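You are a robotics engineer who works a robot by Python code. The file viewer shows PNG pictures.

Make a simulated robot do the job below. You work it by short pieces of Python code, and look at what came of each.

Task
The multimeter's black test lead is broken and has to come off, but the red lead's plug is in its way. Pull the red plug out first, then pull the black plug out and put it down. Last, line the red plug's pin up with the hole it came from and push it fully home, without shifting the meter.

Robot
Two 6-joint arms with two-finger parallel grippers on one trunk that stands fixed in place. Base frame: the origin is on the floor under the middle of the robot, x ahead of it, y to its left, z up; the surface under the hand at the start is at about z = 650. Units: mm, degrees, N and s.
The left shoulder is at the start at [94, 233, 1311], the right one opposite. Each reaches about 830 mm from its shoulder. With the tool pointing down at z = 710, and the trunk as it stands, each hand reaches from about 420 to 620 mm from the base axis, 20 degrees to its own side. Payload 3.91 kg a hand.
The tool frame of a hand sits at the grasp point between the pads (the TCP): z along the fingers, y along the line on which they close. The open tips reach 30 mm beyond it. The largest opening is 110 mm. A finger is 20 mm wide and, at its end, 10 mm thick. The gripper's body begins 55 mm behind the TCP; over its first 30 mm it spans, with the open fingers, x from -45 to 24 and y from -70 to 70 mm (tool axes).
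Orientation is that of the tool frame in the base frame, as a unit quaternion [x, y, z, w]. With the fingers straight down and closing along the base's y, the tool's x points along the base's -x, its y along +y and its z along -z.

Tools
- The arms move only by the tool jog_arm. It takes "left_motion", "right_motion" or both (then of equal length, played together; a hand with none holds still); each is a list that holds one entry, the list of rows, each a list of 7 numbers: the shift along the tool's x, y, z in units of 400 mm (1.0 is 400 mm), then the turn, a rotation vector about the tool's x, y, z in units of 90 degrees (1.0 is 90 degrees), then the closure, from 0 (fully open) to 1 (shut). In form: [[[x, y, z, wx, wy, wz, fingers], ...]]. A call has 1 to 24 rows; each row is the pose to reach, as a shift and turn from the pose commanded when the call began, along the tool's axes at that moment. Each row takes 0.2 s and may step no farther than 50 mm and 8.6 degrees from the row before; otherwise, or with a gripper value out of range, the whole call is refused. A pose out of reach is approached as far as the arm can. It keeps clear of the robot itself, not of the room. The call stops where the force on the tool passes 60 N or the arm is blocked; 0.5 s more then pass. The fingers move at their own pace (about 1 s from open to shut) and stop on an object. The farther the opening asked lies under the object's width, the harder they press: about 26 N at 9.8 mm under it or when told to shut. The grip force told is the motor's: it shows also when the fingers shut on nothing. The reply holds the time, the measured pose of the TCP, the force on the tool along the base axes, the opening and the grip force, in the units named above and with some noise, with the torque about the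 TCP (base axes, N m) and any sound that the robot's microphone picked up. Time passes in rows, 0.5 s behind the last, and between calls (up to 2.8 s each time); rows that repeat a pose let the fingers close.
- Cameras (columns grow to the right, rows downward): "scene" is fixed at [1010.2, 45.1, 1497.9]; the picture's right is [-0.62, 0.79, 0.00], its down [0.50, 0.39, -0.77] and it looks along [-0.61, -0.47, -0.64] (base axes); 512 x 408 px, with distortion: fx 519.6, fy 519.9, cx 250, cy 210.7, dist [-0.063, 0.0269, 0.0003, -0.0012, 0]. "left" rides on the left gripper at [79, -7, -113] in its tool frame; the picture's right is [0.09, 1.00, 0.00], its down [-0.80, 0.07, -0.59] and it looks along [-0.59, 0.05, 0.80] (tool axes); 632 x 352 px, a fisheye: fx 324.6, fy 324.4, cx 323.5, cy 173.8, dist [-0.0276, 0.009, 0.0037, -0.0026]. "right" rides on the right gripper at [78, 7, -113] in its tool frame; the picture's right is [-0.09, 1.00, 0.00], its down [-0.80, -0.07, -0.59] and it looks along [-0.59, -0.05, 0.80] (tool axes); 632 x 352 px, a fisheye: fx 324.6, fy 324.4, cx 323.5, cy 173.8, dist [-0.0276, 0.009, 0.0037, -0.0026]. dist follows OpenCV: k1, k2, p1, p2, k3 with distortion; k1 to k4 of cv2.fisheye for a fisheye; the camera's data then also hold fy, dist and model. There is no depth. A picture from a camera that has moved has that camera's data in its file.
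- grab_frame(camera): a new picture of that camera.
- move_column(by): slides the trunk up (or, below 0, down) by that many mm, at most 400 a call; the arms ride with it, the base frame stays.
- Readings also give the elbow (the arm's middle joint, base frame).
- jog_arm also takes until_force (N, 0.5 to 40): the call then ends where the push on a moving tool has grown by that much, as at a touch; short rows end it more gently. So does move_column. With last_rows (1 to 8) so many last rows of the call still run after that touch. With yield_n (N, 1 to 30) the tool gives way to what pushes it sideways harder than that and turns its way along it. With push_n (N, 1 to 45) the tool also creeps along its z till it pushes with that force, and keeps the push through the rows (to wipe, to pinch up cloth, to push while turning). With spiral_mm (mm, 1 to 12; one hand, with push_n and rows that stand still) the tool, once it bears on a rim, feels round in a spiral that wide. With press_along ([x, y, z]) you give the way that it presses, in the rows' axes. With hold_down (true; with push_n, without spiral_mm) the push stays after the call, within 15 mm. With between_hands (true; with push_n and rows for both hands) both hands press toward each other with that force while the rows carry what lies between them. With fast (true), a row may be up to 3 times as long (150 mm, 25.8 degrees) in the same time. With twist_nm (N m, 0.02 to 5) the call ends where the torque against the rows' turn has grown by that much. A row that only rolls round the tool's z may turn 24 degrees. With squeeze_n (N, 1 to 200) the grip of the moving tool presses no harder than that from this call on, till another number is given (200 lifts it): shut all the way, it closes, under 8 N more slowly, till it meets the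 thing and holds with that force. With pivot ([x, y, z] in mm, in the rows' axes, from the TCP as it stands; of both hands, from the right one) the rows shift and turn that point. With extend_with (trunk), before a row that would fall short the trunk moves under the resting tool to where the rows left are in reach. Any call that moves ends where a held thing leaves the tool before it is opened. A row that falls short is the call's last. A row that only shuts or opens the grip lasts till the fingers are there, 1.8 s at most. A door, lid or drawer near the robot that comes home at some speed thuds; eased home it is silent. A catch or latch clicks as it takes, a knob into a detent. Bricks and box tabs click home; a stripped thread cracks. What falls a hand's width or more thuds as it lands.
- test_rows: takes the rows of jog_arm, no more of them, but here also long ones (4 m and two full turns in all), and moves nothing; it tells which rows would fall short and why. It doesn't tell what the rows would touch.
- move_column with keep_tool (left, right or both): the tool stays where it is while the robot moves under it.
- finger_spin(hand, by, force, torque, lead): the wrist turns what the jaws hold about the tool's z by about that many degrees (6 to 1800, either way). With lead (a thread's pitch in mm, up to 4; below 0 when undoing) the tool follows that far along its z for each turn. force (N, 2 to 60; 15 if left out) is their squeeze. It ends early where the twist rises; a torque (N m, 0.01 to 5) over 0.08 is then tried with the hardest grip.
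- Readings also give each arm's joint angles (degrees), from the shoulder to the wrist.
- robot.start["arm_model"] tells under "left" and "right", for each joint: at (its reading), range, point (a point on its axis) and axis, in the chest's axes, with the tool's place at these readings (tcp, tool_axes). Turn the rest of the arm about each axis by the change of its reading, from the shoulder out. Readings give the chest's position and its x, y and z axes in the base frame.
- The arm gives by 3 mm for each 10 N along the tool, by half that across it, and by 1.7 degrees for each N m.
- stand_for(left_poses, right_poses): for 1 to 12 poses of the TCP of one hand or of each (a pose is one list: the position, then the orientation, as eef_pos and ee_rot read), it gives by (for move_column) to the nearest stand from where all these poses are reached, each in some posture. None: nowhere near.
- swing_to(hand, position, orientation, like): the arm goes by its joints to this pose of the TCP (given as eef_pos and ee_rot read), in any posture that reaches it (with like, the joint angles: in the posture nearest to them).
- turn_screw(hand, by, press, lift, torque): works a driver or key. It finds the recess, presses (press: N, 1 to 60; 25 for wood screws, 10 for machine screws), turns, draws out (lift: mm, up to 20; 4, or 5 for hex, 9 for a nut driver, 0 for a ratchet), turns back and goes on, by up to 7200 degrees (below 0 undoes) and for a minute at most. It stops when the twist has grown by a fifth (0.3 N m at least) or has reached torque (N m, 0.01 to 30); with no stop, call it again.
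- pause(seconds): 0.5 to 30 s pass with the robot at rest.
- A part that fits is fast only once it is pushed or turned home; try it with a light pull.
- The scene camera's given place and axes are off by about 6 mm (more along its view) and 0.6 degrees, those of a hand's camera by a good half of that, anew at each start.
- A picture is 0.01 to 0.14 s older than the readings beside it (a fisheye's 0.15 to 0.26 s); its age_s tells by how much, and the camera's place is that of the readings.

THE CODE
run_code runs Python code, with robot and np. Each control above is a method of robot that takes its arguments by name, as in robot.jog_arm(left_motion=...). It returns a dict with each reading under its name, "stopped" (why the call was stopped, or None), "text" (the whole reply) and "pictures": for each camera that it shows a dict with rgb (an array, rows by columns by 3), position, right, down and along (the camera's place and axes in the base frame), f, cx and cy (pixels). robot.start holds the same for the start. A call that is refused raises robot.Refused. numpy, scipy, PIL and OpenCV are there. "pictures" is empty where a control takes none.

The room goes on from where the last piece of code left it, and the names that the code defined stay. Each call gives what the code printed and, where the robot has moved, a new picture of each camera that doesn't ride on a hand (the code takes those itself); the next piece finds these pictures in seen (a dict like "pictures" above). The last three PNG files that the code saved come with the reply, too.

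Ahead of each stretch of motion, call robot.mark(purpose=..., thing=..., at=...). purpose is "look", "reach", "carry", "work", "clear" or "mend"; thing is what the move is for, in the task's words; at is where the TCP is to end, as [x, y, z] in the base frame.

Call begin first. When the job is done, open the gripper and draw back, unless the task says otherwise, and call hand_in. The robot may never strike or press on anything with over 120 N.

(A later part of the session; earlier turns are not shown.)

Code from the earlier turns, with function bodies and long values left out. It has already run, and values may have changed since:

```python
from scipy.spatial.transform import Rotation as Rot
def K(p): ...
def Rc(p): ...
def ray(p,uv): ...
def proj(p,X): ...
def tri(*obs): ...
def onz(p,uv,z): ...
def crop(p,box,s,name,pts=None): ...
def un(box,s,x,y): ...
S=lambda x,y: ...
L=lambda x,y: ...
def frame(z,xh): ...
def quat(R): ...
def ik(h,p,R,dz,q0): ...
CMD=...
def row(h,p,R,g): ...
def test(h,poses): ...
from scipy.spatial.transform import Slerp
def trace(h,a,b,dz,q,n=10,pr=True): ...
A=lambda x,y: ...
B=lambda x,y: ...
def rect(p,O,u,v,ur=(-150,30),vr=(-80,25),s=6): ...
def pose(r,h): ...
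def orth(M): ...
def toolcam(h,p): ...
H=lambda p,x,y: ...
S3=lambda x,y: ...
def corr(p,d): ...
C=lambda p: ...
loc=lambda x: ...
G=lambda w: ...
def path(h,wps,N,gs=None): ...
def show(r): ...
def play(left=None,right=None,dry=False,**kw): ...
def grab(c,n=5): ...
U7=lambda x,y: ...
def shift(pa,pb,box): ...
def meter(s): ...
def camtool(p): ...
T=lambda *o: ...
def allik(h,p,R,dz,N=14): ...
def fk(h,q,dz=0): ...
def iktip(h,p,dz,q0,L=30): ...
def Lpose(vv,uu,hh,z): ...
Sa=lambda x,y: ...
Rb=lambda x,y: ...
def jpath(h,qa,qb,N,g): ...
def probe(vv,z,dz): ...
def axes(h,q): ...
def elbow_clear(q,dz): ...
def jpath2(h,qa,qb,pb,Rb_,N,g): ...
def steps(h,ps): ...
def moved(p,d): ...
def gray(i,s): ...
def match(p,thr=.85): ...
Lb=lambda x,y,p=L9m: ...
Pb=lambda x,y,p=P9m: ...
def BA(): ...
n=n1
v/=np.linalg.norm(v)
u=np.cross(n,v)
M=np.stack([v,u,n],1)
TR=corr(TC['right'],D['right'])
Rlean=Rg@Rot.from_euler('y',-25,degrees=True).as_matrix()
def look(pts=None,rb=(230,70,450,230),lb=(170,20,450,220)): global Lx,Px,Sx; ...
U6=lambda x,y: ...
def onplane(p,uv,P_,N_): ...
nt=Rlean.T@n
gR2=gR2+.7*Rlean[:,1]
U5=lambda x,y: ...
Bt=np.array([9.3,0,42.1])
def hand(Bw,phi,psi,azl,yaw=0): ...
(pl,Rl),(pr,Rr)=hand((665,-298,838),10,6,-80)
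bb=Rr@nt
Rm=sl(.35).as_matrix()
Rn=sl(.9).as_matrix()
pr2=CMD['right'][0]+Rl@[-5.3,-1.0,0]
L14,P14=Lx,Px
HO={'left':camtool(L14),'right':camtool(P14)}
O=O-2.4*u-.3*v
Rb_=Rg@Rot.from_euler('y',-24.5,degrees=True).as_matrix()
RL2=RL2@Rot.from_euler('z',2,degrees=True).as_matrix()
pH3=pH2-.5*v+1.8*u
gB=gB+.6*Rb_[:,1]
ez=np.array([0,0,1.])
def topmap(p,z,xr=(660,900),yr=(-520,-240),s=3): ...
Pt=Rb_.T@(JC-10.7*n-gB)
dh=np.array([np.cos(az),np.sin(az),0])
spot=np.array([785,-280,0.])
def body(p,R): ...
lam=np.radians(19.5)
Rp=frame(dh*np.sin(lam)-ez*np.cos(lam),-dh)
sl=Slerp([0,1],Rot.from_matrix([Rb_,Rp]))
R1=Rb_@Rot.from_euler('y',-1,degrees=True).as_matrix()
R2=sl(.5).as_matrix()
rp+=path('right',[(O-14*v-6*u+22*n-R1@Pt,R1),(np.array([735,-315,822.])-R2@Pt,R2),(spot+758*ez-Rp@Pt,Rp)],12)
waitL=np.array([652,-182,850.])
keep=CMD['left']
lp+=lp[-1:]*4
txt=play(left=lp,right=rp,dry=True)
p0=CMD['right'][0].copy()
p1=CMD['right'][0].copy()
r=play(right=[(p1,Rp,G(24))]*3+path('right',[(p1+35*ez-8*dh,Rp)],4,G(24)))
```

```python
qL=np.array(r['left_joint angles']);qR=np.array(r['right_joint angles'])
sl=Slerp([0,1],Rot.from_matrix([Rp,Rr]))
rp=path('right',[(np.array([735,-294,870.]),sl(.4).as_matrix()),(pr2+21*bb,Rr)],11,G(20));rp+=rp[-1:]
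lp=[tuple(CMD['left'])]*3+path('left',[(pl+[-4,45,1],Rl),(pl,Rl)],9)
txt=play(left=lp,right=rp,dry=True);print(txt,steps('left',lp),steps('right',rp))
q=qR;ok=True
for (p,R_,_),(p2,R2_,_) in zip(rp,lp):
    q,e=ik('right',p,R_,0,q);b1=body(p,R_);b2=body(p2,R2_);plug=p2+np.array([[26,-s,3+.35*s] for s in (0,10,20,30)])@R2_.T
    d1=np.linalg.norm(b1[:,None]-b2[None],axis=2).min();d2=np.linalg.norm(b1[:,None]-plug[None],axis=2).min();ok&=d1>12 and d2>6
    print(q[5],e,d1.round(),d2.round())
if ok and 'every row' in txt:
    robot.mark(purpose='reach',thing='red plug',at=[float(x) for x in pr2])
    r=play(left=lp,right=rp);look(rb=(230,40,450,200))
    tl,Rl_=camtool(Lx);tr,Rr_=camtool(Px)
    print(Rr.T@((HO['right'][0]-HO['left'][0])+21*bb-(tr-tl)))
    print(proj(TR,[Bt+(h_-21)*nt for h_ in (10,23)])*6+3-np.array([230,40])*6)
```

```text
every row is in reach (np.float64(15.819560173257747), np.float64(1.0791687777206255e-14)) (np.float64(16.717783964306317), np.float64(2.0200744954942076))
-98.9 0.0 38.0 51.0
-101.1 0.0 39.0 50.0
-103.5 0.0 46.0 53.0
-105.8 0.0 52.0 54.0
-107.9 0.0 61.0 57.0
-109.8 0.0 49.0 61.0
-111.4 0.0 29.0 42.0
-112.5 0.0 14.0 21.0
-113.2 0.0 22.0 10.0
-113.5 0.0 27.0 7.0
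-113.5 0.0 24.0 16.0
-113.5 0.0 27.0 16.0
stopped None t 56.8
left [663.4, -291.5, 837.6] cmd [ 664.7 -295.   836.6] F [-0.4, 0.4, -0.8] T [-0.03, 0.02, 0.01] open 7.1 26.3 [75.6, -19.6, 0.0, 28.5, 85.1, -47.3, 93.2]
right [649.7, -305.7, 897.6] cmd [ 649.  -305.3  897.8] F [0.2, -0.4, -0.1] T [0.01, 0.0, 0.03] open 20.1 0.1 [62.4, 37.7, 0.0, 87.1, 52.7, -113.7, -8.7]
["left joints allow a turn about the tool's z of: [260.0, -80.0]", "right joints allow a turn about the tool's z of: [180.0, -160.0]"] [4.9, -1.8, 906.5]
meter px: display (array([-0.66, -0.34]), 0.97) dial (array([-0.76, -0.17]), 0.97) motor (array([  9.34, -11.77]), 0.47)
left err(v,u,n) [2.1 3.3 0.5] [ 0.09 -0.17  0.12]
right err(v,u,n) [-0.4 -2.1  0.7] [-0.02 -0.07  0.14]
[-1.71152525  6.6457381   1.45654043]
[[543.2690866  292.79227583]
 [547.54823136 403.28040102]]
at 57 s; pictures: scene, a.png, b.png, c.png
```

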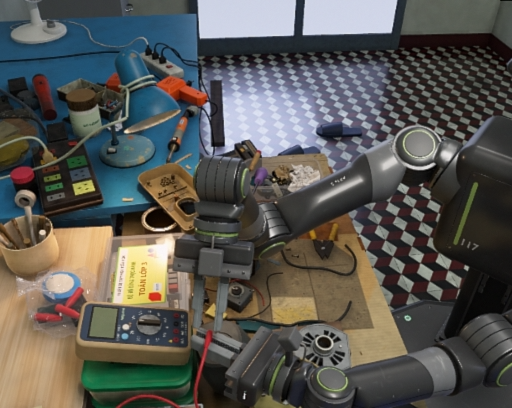

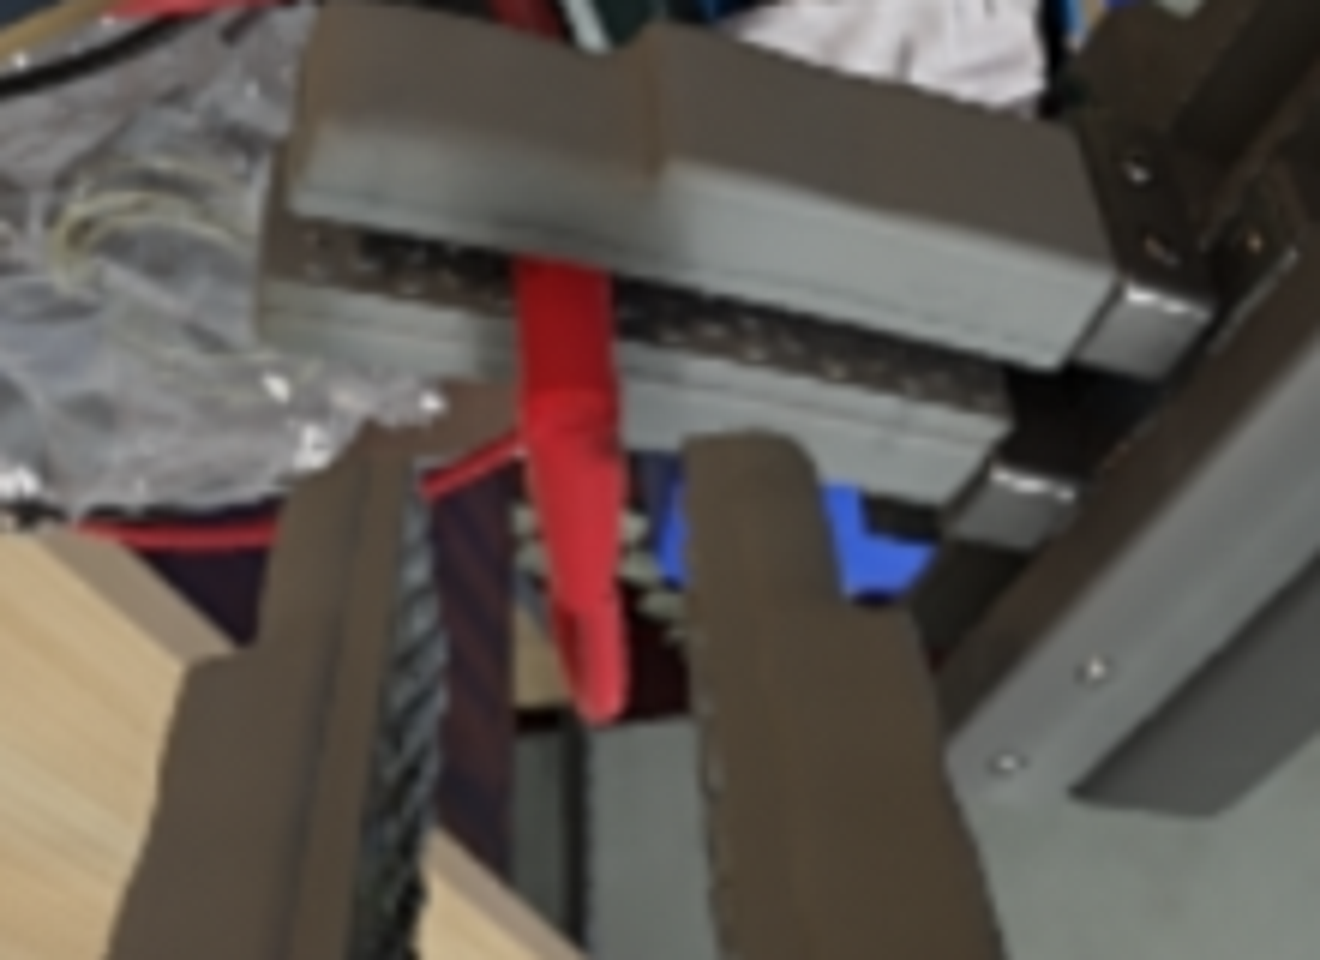

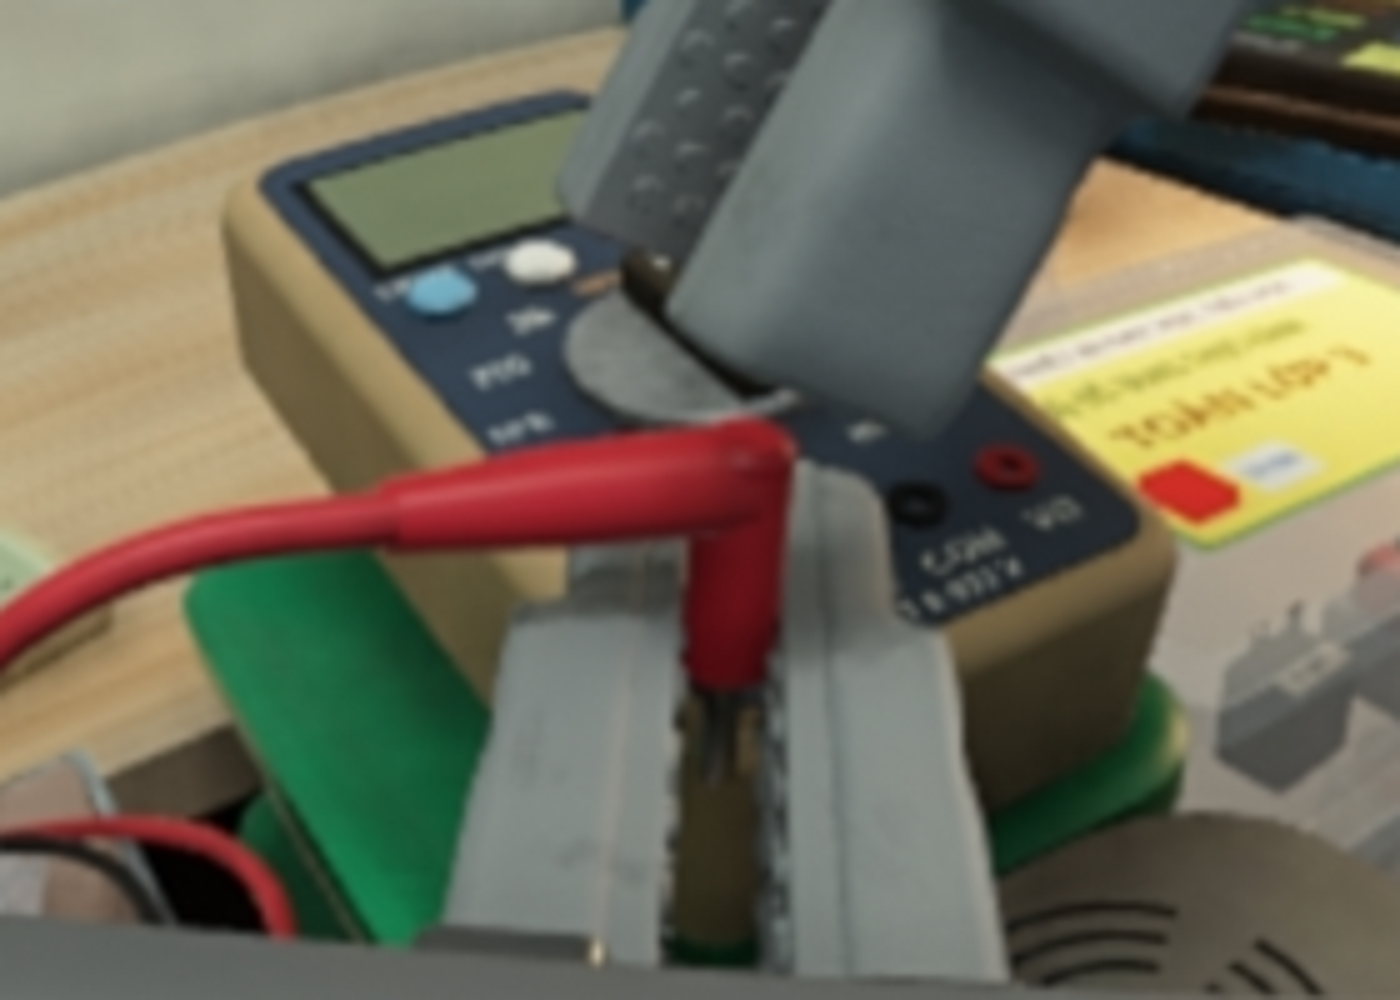

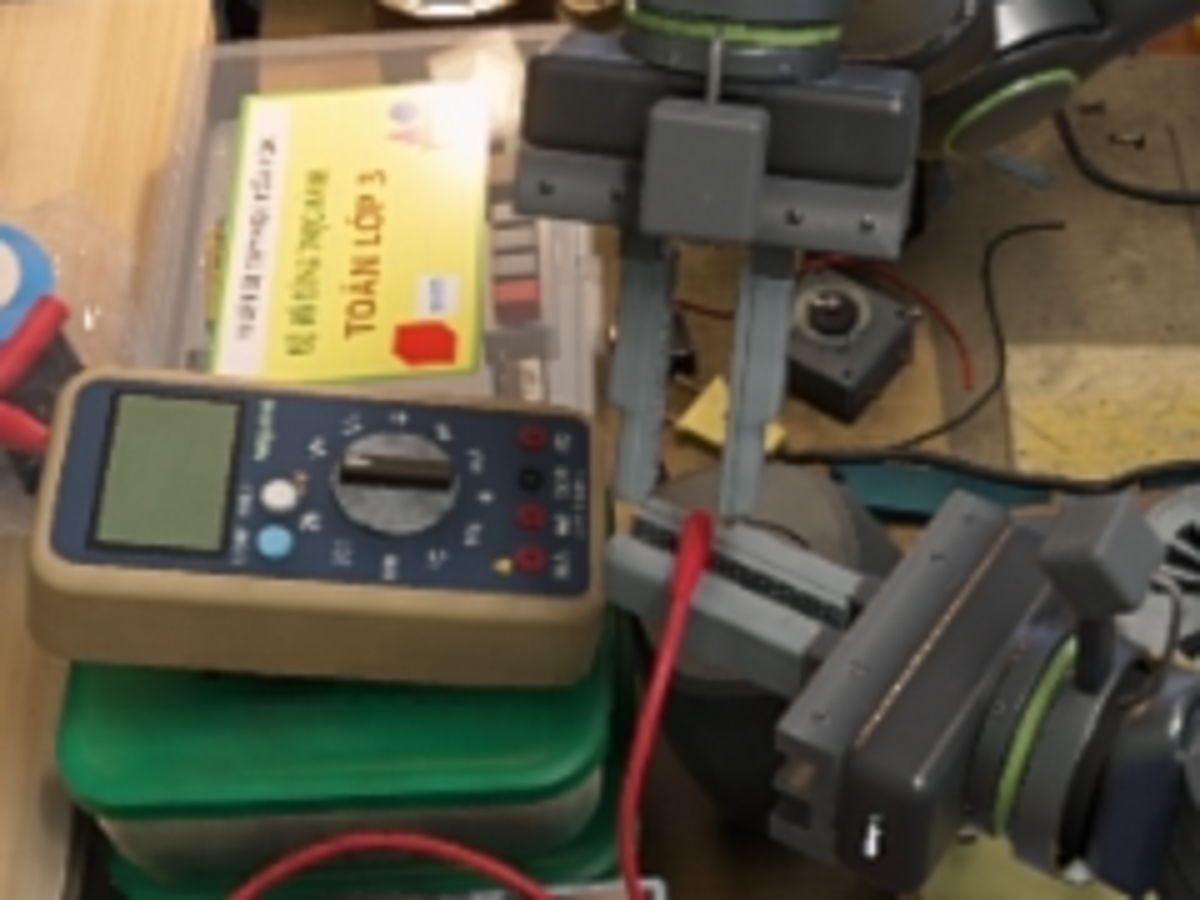

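```python
pr3=pr2+2.0*Rr[:,1]+1.0*bb
rp=path('right',[(pr3,Rr)],4,G(17))
r=play(right=rp);look();
tl,Rl_=camtool(Lx);tr,Rr_=camtool(Px)
print(Rr.T@((HO['right'][0]-HO['left'][0])-(tr-tl)))
print('left finger in right cam',shift(P14,Px,(390,100,440,160)),shift(P14,Px,(262,80,300,112)))
```

```text
stopped None t 58.1
left [663.3, -291.6, 837.5] cmd [ 664.7 -295.   836.6] F [0.2, -0.2, -1.3] T [0.0, -0.01, 0.0] open 7.1 25.6 [75.6, -19.6, 0.0, 28.4, 85.2, -47.3, 93.2]
right [650.7, -302.4, 878.1] cmd [ 650.9 -302.8  878. ] F [-1.0, 0.2, 0.4] T [0.02, 0.0, -0.01] open 17.1 0.7 [59.9, 36.6, 0.0, 88.3, 51.6, -112.2, -8.9]
["right joints allow a turn about the tool's z of: [180.0, -160.0]"] [4.9, -1.8, 906.5]
meter px: display (array([-0.65, -0.34]), 0.97) dial (array([-0.8 , -0.18]), 0.98) motor (array([-8.52,  0.26]), 0.36)
left err(v,u,n) [2.  3.4 0.4] [ 0.05 -0.15  0.11]
right err(v,u,n) [ 0.9  0.1 -0.6] [-0.2  -0.06  0.18]
[-1.29630268  2.43867963  0.51989978]
left finger in right cam (array([1.48, 0.36]), 0.99) (array([0.27, 1.88]), 0.77)
at 58 s; pictures: scene, a.png, b.png, c.png
```

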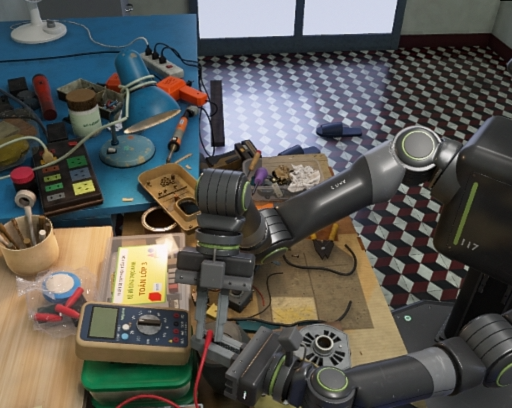

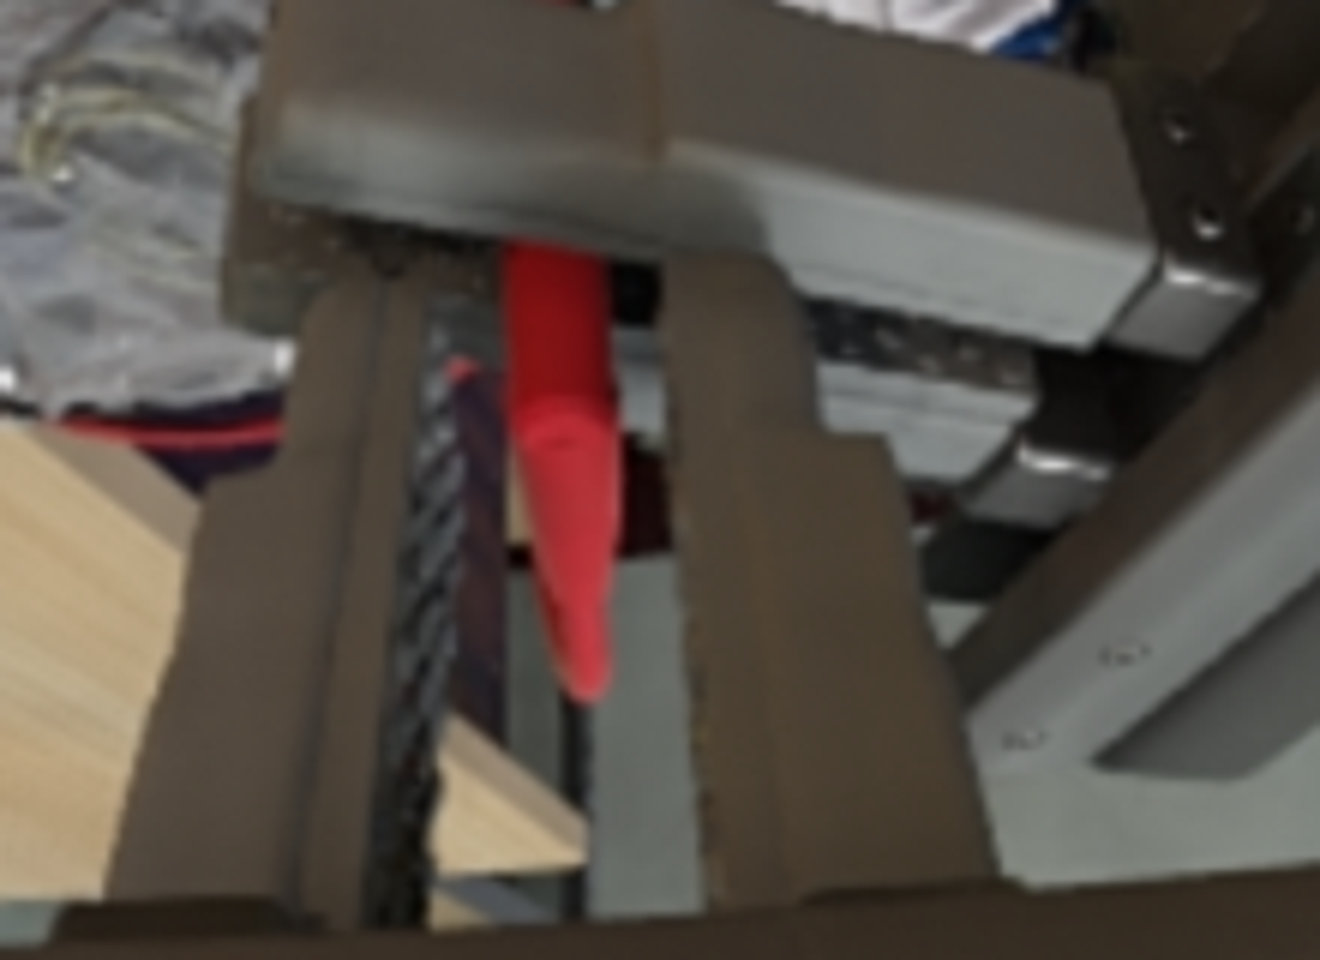

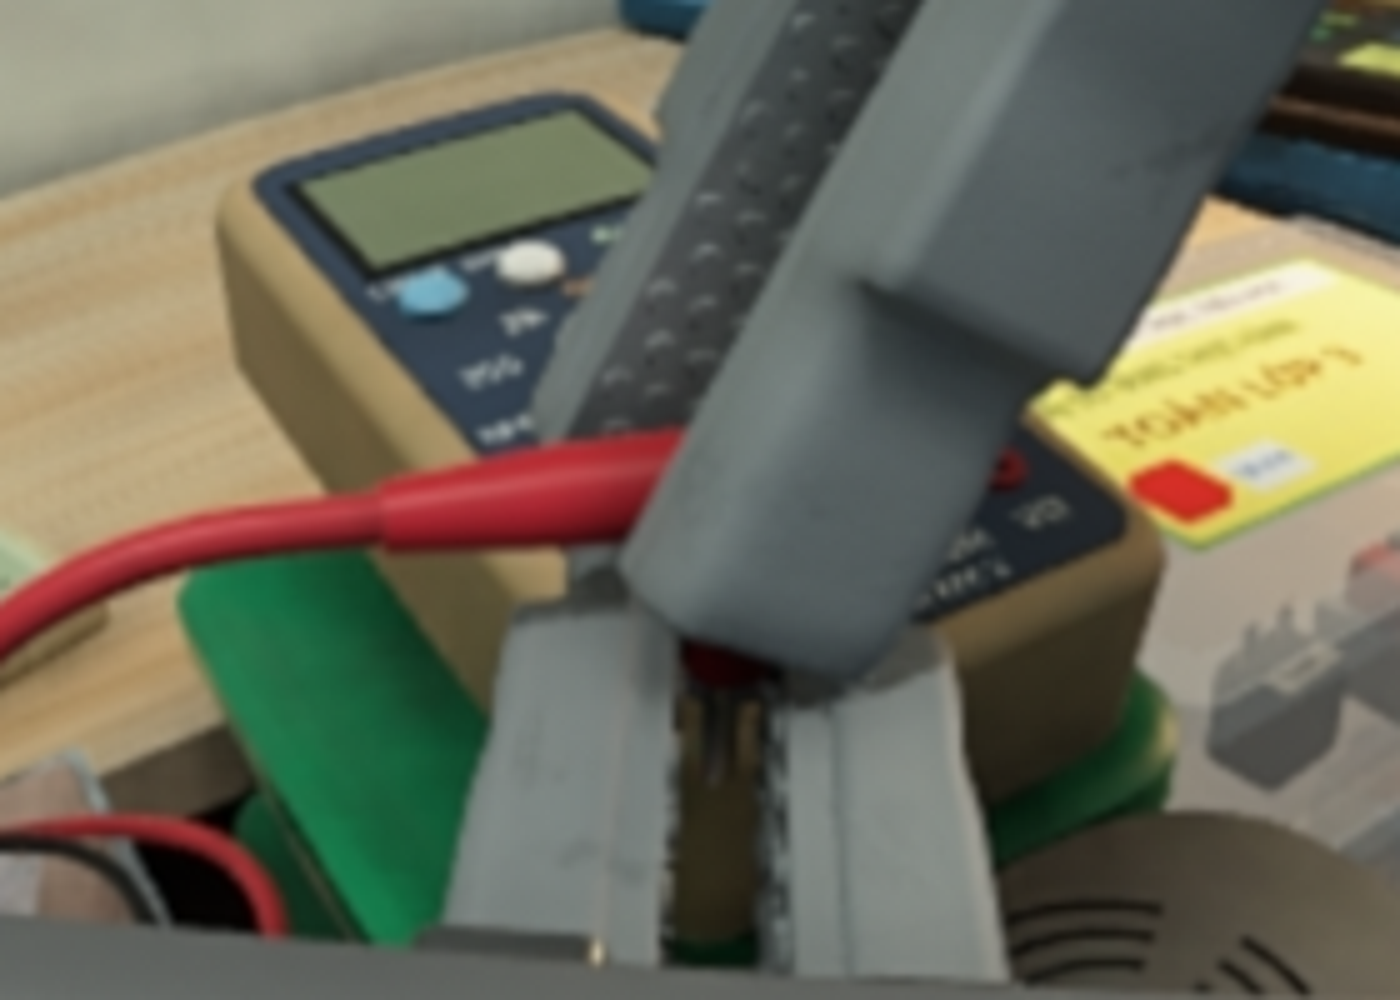

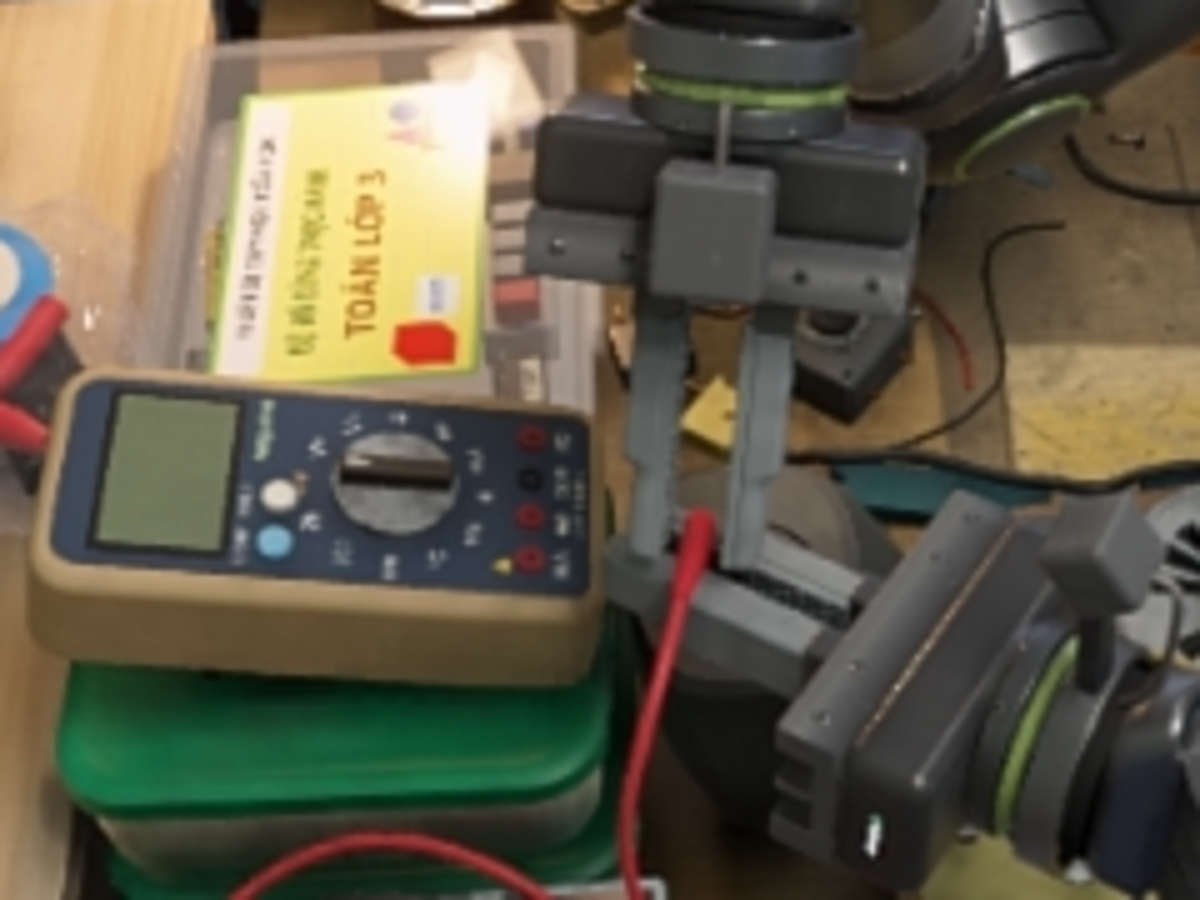

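```python
pr3=pr3+.7*Rr[:,1]
r=play(right=[(pr3,Rr,1.)]*3);look()
```

```text
stopped None t 59.2
left [663.2, -291.8, 837.5] cmd [ 664.7 -295.   836.6] F [-0.5, -0.6, 0.4] T [-0.01, 0.0, -0.02] open 7.1 26.2 [75.7, -19.6, 0.0, 28.3, 85.2, -47.3, 93.1]
right [650.3, -302.3, 877.9] cmd [ 650.5 -302.2  877.9] F [0.2, 0.7, 0.3] T [0.08, 0.03, 0.02] open 8.2 25.7 [59.8, 36.7, 0.0, 88.3, 51.8, -112.2, -8.8]
['left_mean force: [0.22, -0.9, -0.84]', 'right_mean force: [-0.75, 0.97, 0.22]', "right joints allow a turn about the tool's z of: [180.0, -160.0]"] [4.9, -1.8, 906.5]
meter px: display (array([-0.66, -0.37]), 0.97) dial (array([-0.8 , -0.18]), 0.98) motor (array([-8.43,  0.15]), 0.36)
left err(v,u,n) [1.8 3.3 0.4] [ 0.02 -0.16  0.09]
right err(v,u,n) [ 0.6 -0.2 -0.7] [-0.33 -0.06  0.21]
at 59 s; pictures: scene, a.png, b.png, c.png
```

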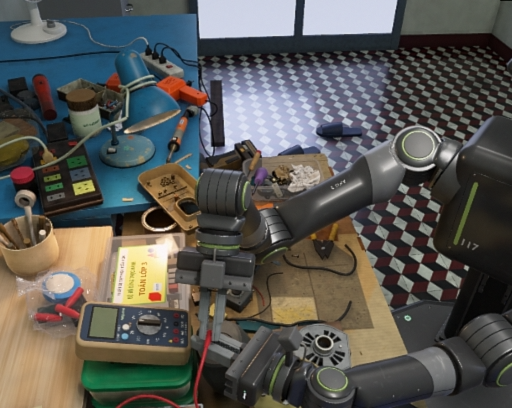

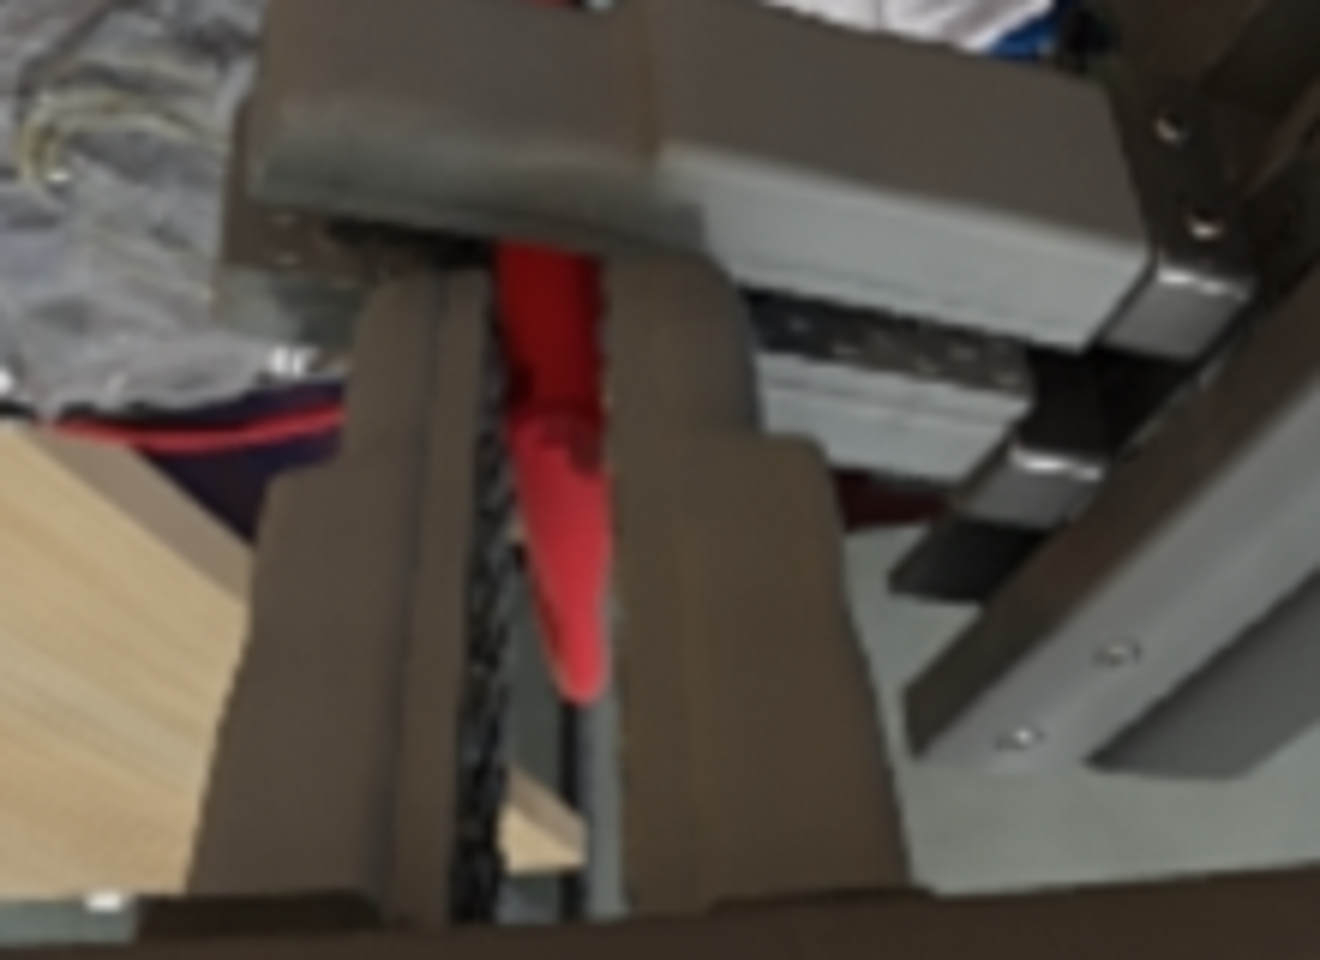

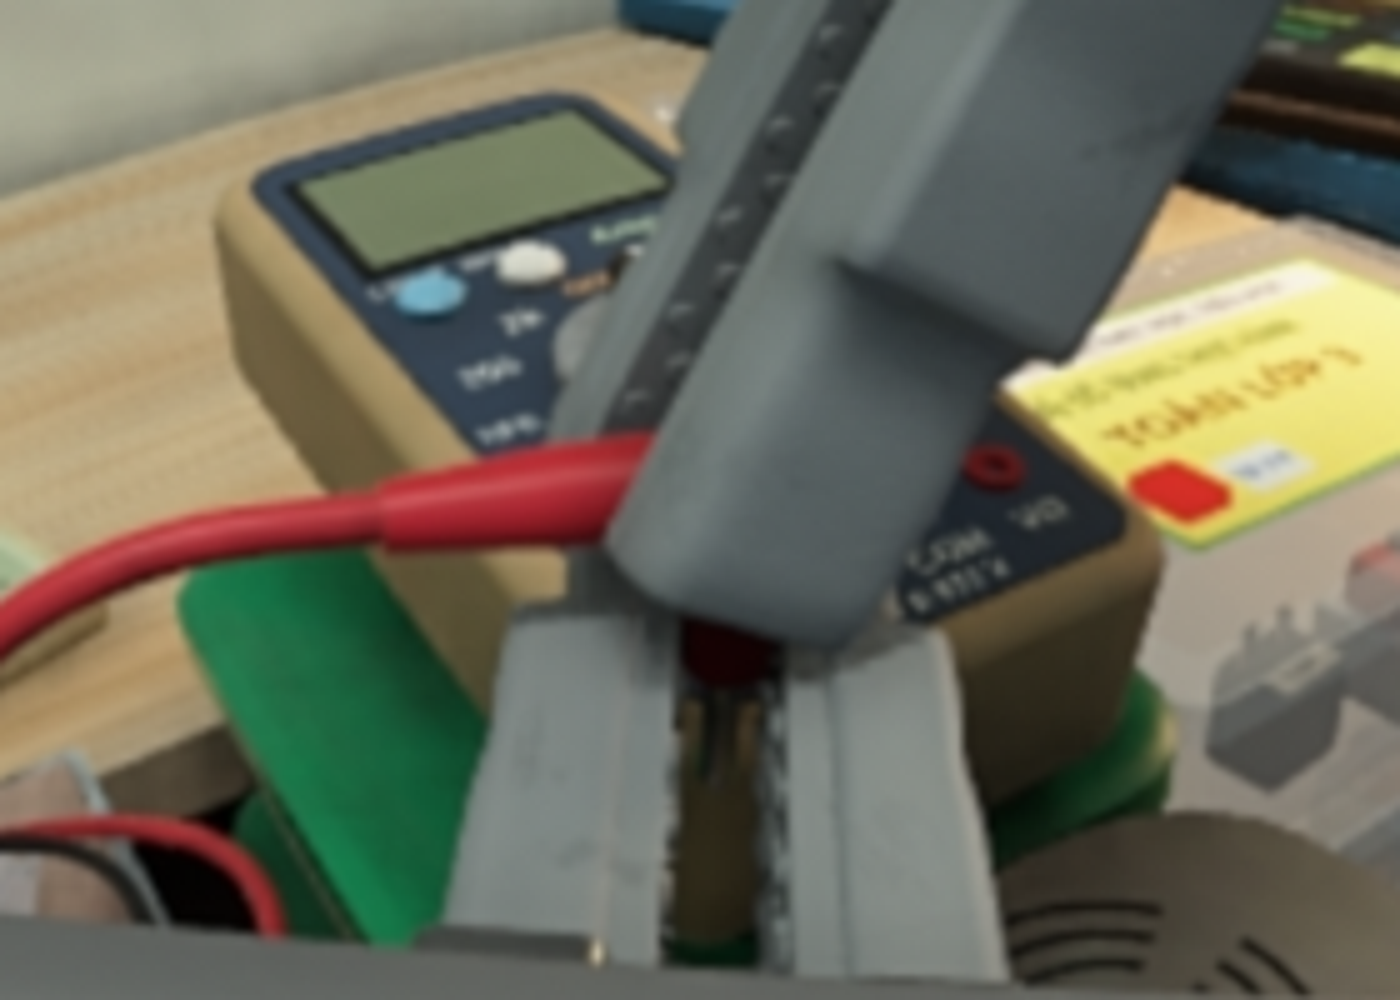

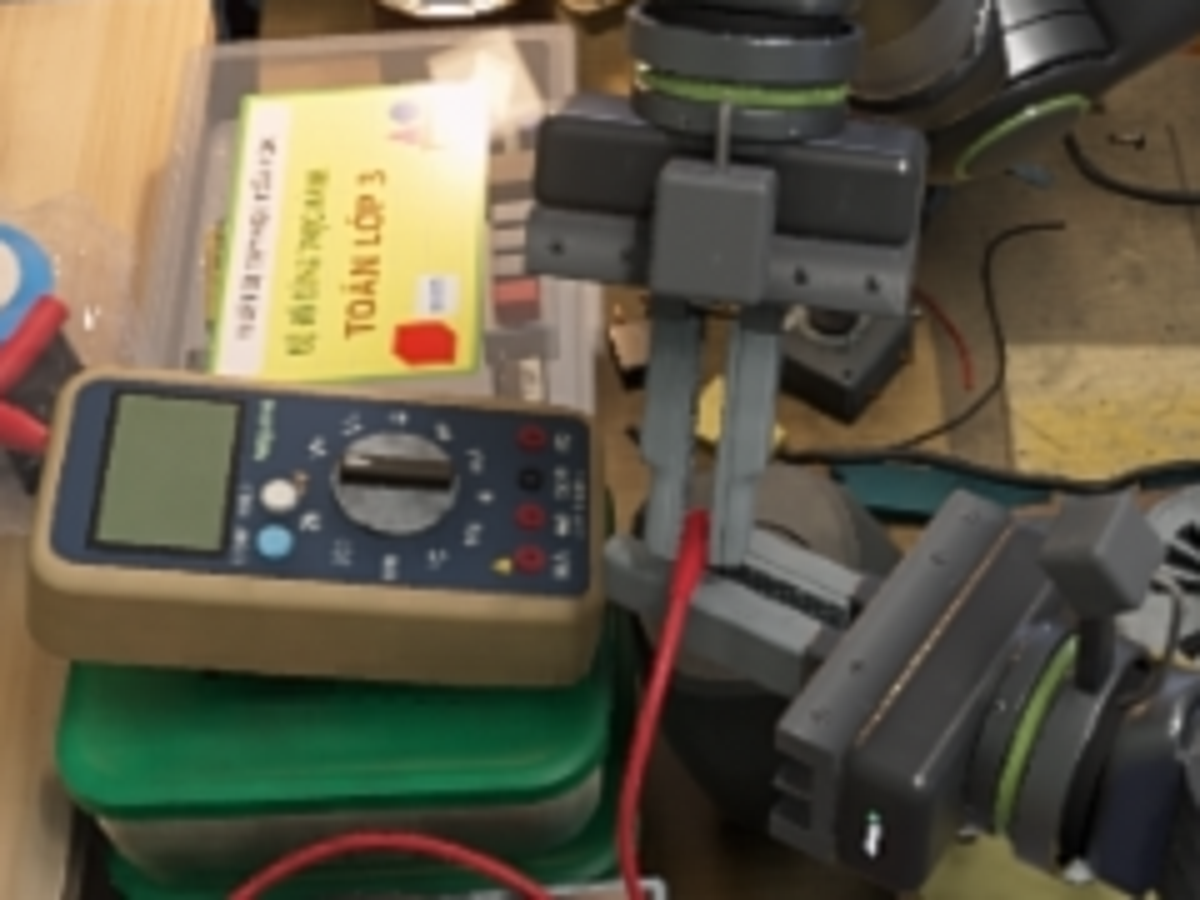

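```python
gH=gR2-1.7*u-.3*v
wps=[(pl+Rl@[6,0,8]-Rr@Bt,Rr),(pl+Rl@[7,1,25]-Rr@Bt,Rr),(pl+Rl@[7,10,45]-Rn@Bt,Rn),(O-34*v+3*u+29*n-Rm@Bt,Rm),(gH+19*n,Rlean)]
rp=[(pr3,Rr,1.)]*3+path('right',wps,12)+[(gH+17.5*n,Rlean,1.),(gH+17*n,Rlean,1.)]
lp=[(pl,Rl,G(26))]*3+path('left',[(pl-15*Rl[:,2],Rl)],6,G(26));lp+=lp[-1:]*8
txt=play(left=lp,right=rp,dry=True);print(txt,steps('right',rp))
if 'every row' in txt:
    robot.mark(purpose='carry',thing='red plug',at=[float(x) for x in gH+17*n])
    r=play(left=lp,right=rp);look(rb=(280,60,370,150),lb=(320,50,420,130));P20,L20=Px,Lx
```

```text
every row is in reach (np.float64(9.659892451033027), np.float64(1.9836958703675458))
stopped None t 63.9
left [659.7, -278.8, 838.0] cmd [ 662.1 -280.2  836.8] F [-0.4, 0.4, -0.1] T [-0.01, -0.01, 0.03] open 25.9 0.1 [71.1, -19.4, 0.0, 36.6, 79.3, -49.5, 98.9]
right [628.0, -384.3, 869.5] cmd [ 627.3 -384.   869. ] F [0.2, 0.4, 0.3] T [0.03, -0.02, 0.0] open 8.2 25.8 [55.8, 45.2, 0.0, 90.5, 49.2, -113.8, -18.0]
["left joints allow a turn about the tool's z of: [270.0, -70.0]", "right joints allow a turn about the tool's z of: [190.0, -150.0]"] [4.8, -2.0, 906.5]
meter px: display (array([-0.66, -0.37]), 0.97) dial (array([-0.74, -0.13]), 0.98) motor (array([-0.04, -0.13]), 0.95)
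left err(v,u,n) [0.4 3.  0. ] [-0.01 -0.24 -0.  ]
right err(v,u,n) [-0.3 -1.3  1. ] [-0.03  0.17  0.13]
at 64 s; pictures: scene, a.png, b.png, c.png
```

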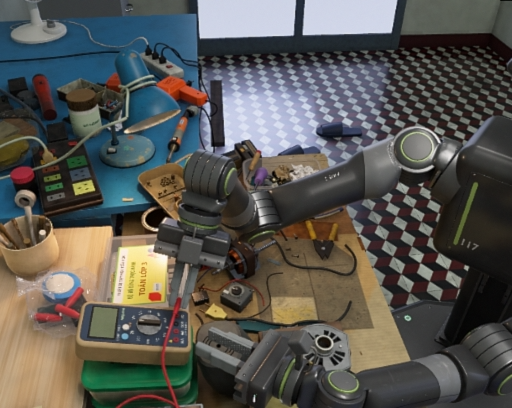

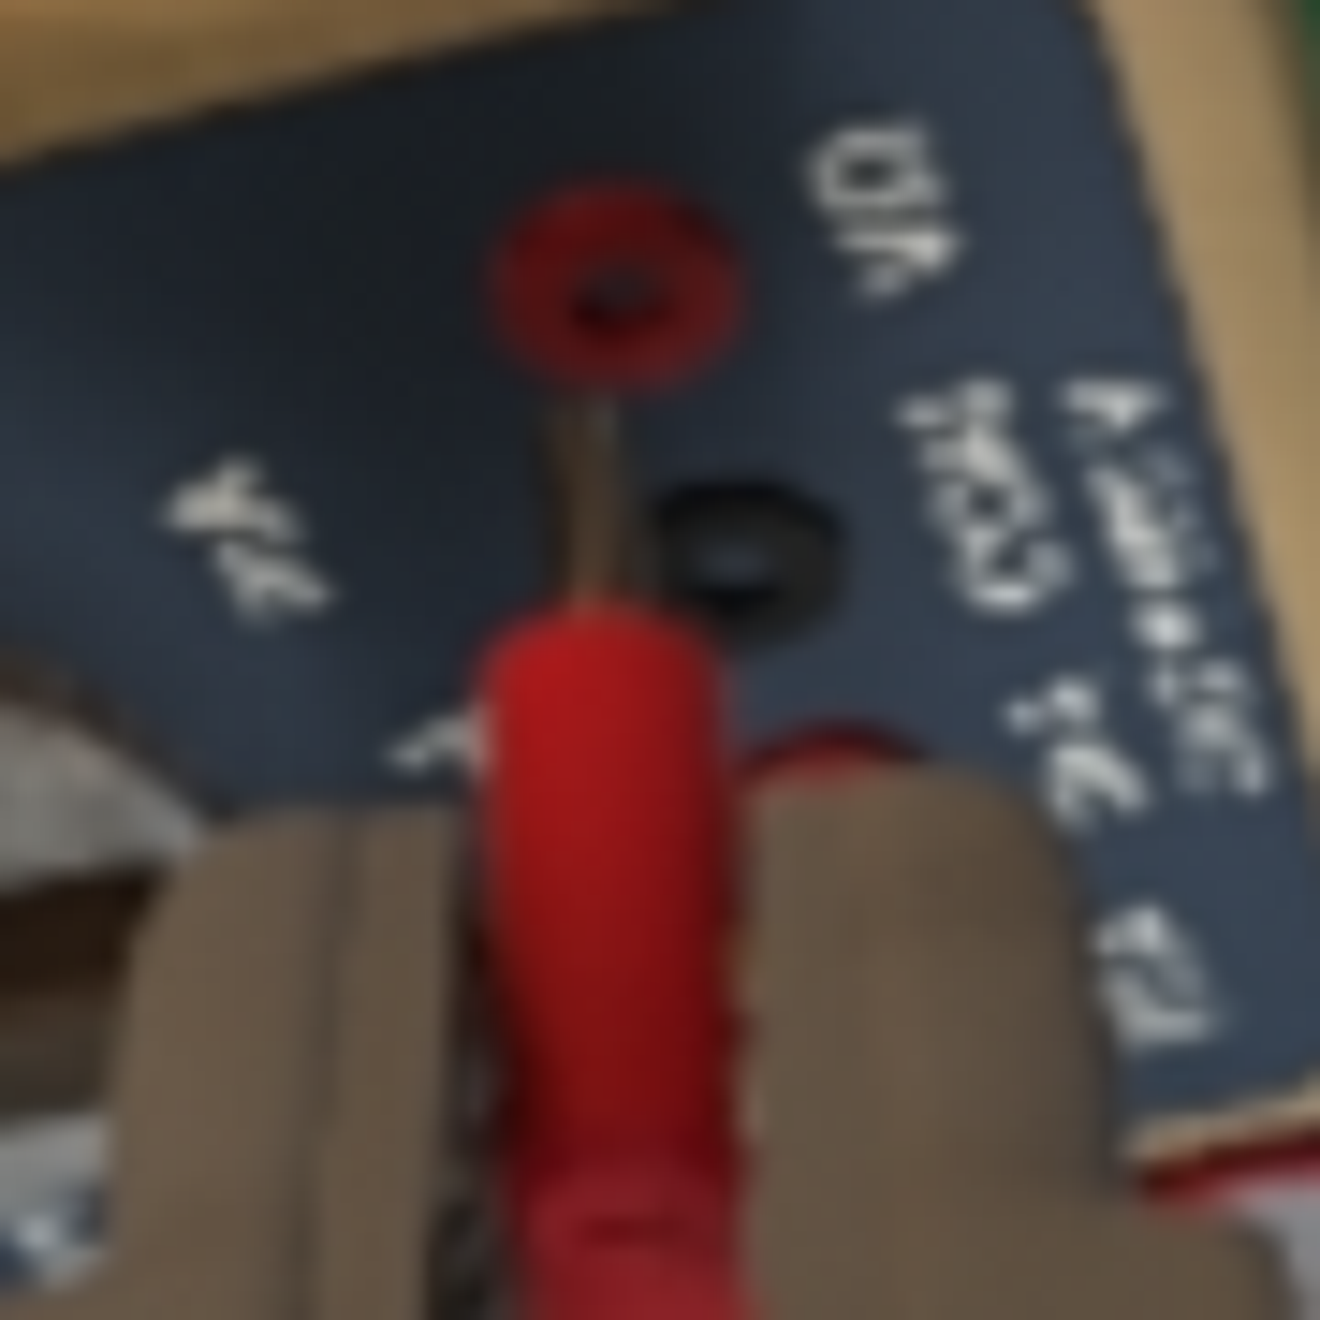

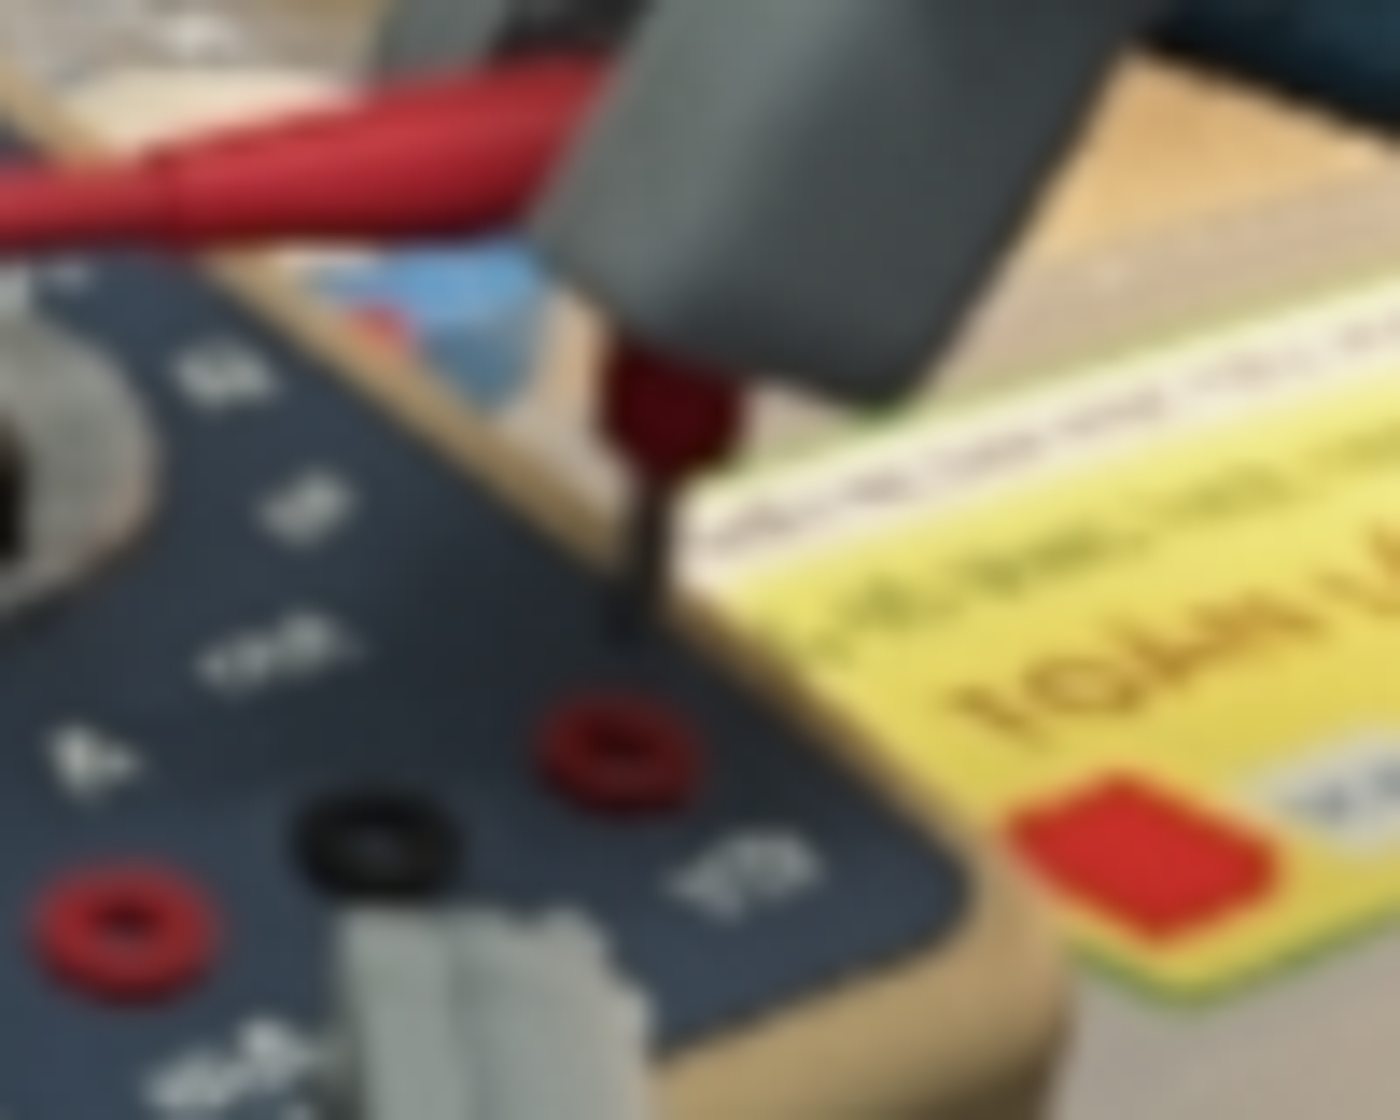

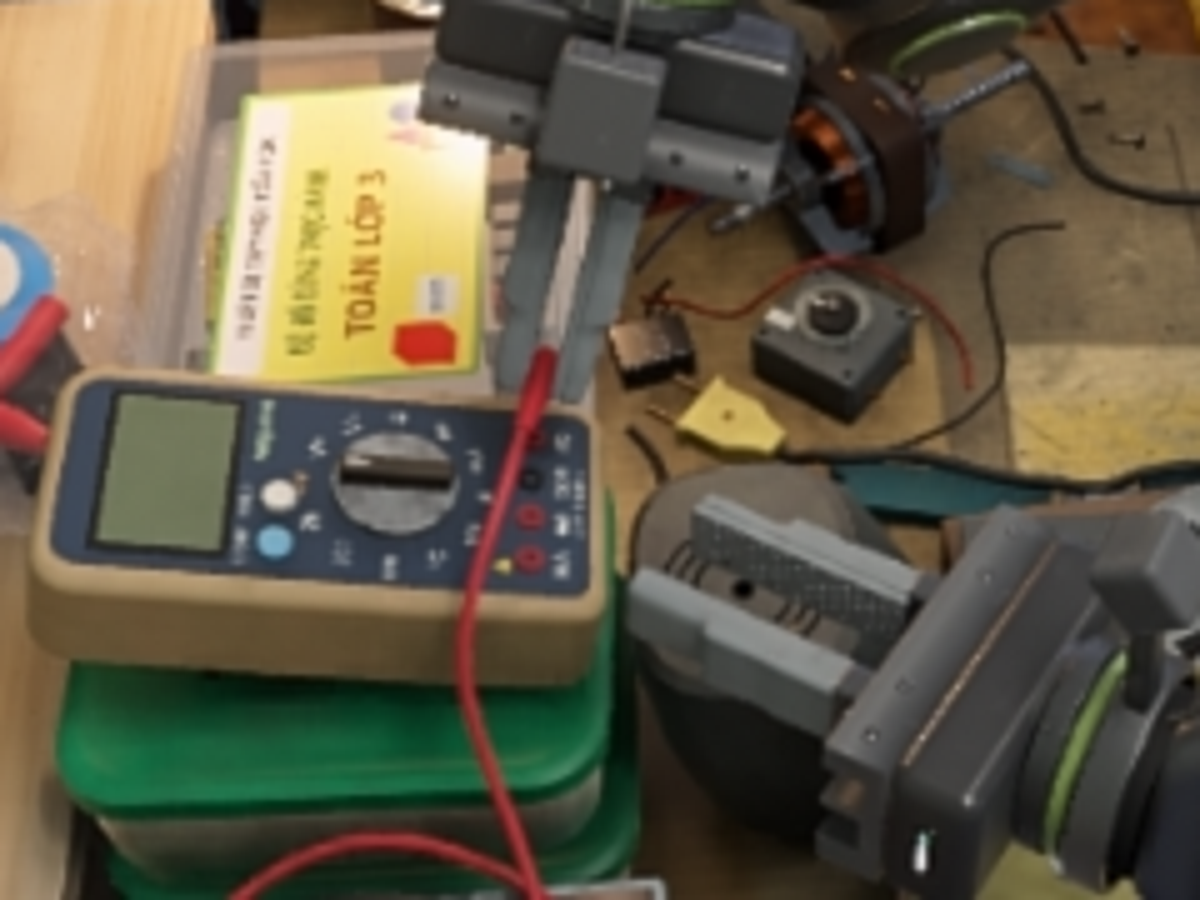

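```python
Rq=lambda x,y:(Px,un((280,60),1320/90,x,y));Lq=lambda x,y:(Lx,un((320,50),14,x,y))
def T2(*o):
    A_=np.zeros((3,3));b=np.zeros(3)
    for p,uv in o:
        o_,d=ray(C(p),uv);M_=np.eye(3)-np.outer(d,d);A_+=M_;b+=M_@o_
    return np.linalg.solve(A_,b)
hole=T2(Rq(619,298),Lq(620,748));tp=T2(Rq(588,415),Lq(630,630));bs=T2(Rq(602,668),Lq(668,438))
print(T(Rq(619,298),Lq(620,748)),T(Rq(588,415),Lq(630,630)),T(Rq(602,668),Lq(668,438)))
print((M.T@(tp-hole)).round(2),(M.T@(bs-hole)).round(2))
for p,o_,s in [(Px,(280,60),1320/90),(Lx,(320,50),14)]: print(((proj(C(p),[hole+h_*n for h_ in (0,6,12,18,30)])+.5-o_)*s).round())
```

```text
(array([ 645.5, -388.5,  811.8]), [0.6, 0.6]) (array([ 644.9, -388.9,  818.6]), [0.8, 0.8]) (array([ 642.8, -386.7,  830.6]), [0.7, 0.7])
[-0.72 -1.27  6.59] [-0.79 -1.02 18.97]
[[608. 311.]
 [613. 425.]
 [618. 545.]
 [623. 670.]
 [635. 940.]]
[[628. 757.]
 [644. 666.]
 [659. 573.]
 [675. 477.]
 [708. 278.]]
at 64 s; pictures: none, as the robot has not moved
```

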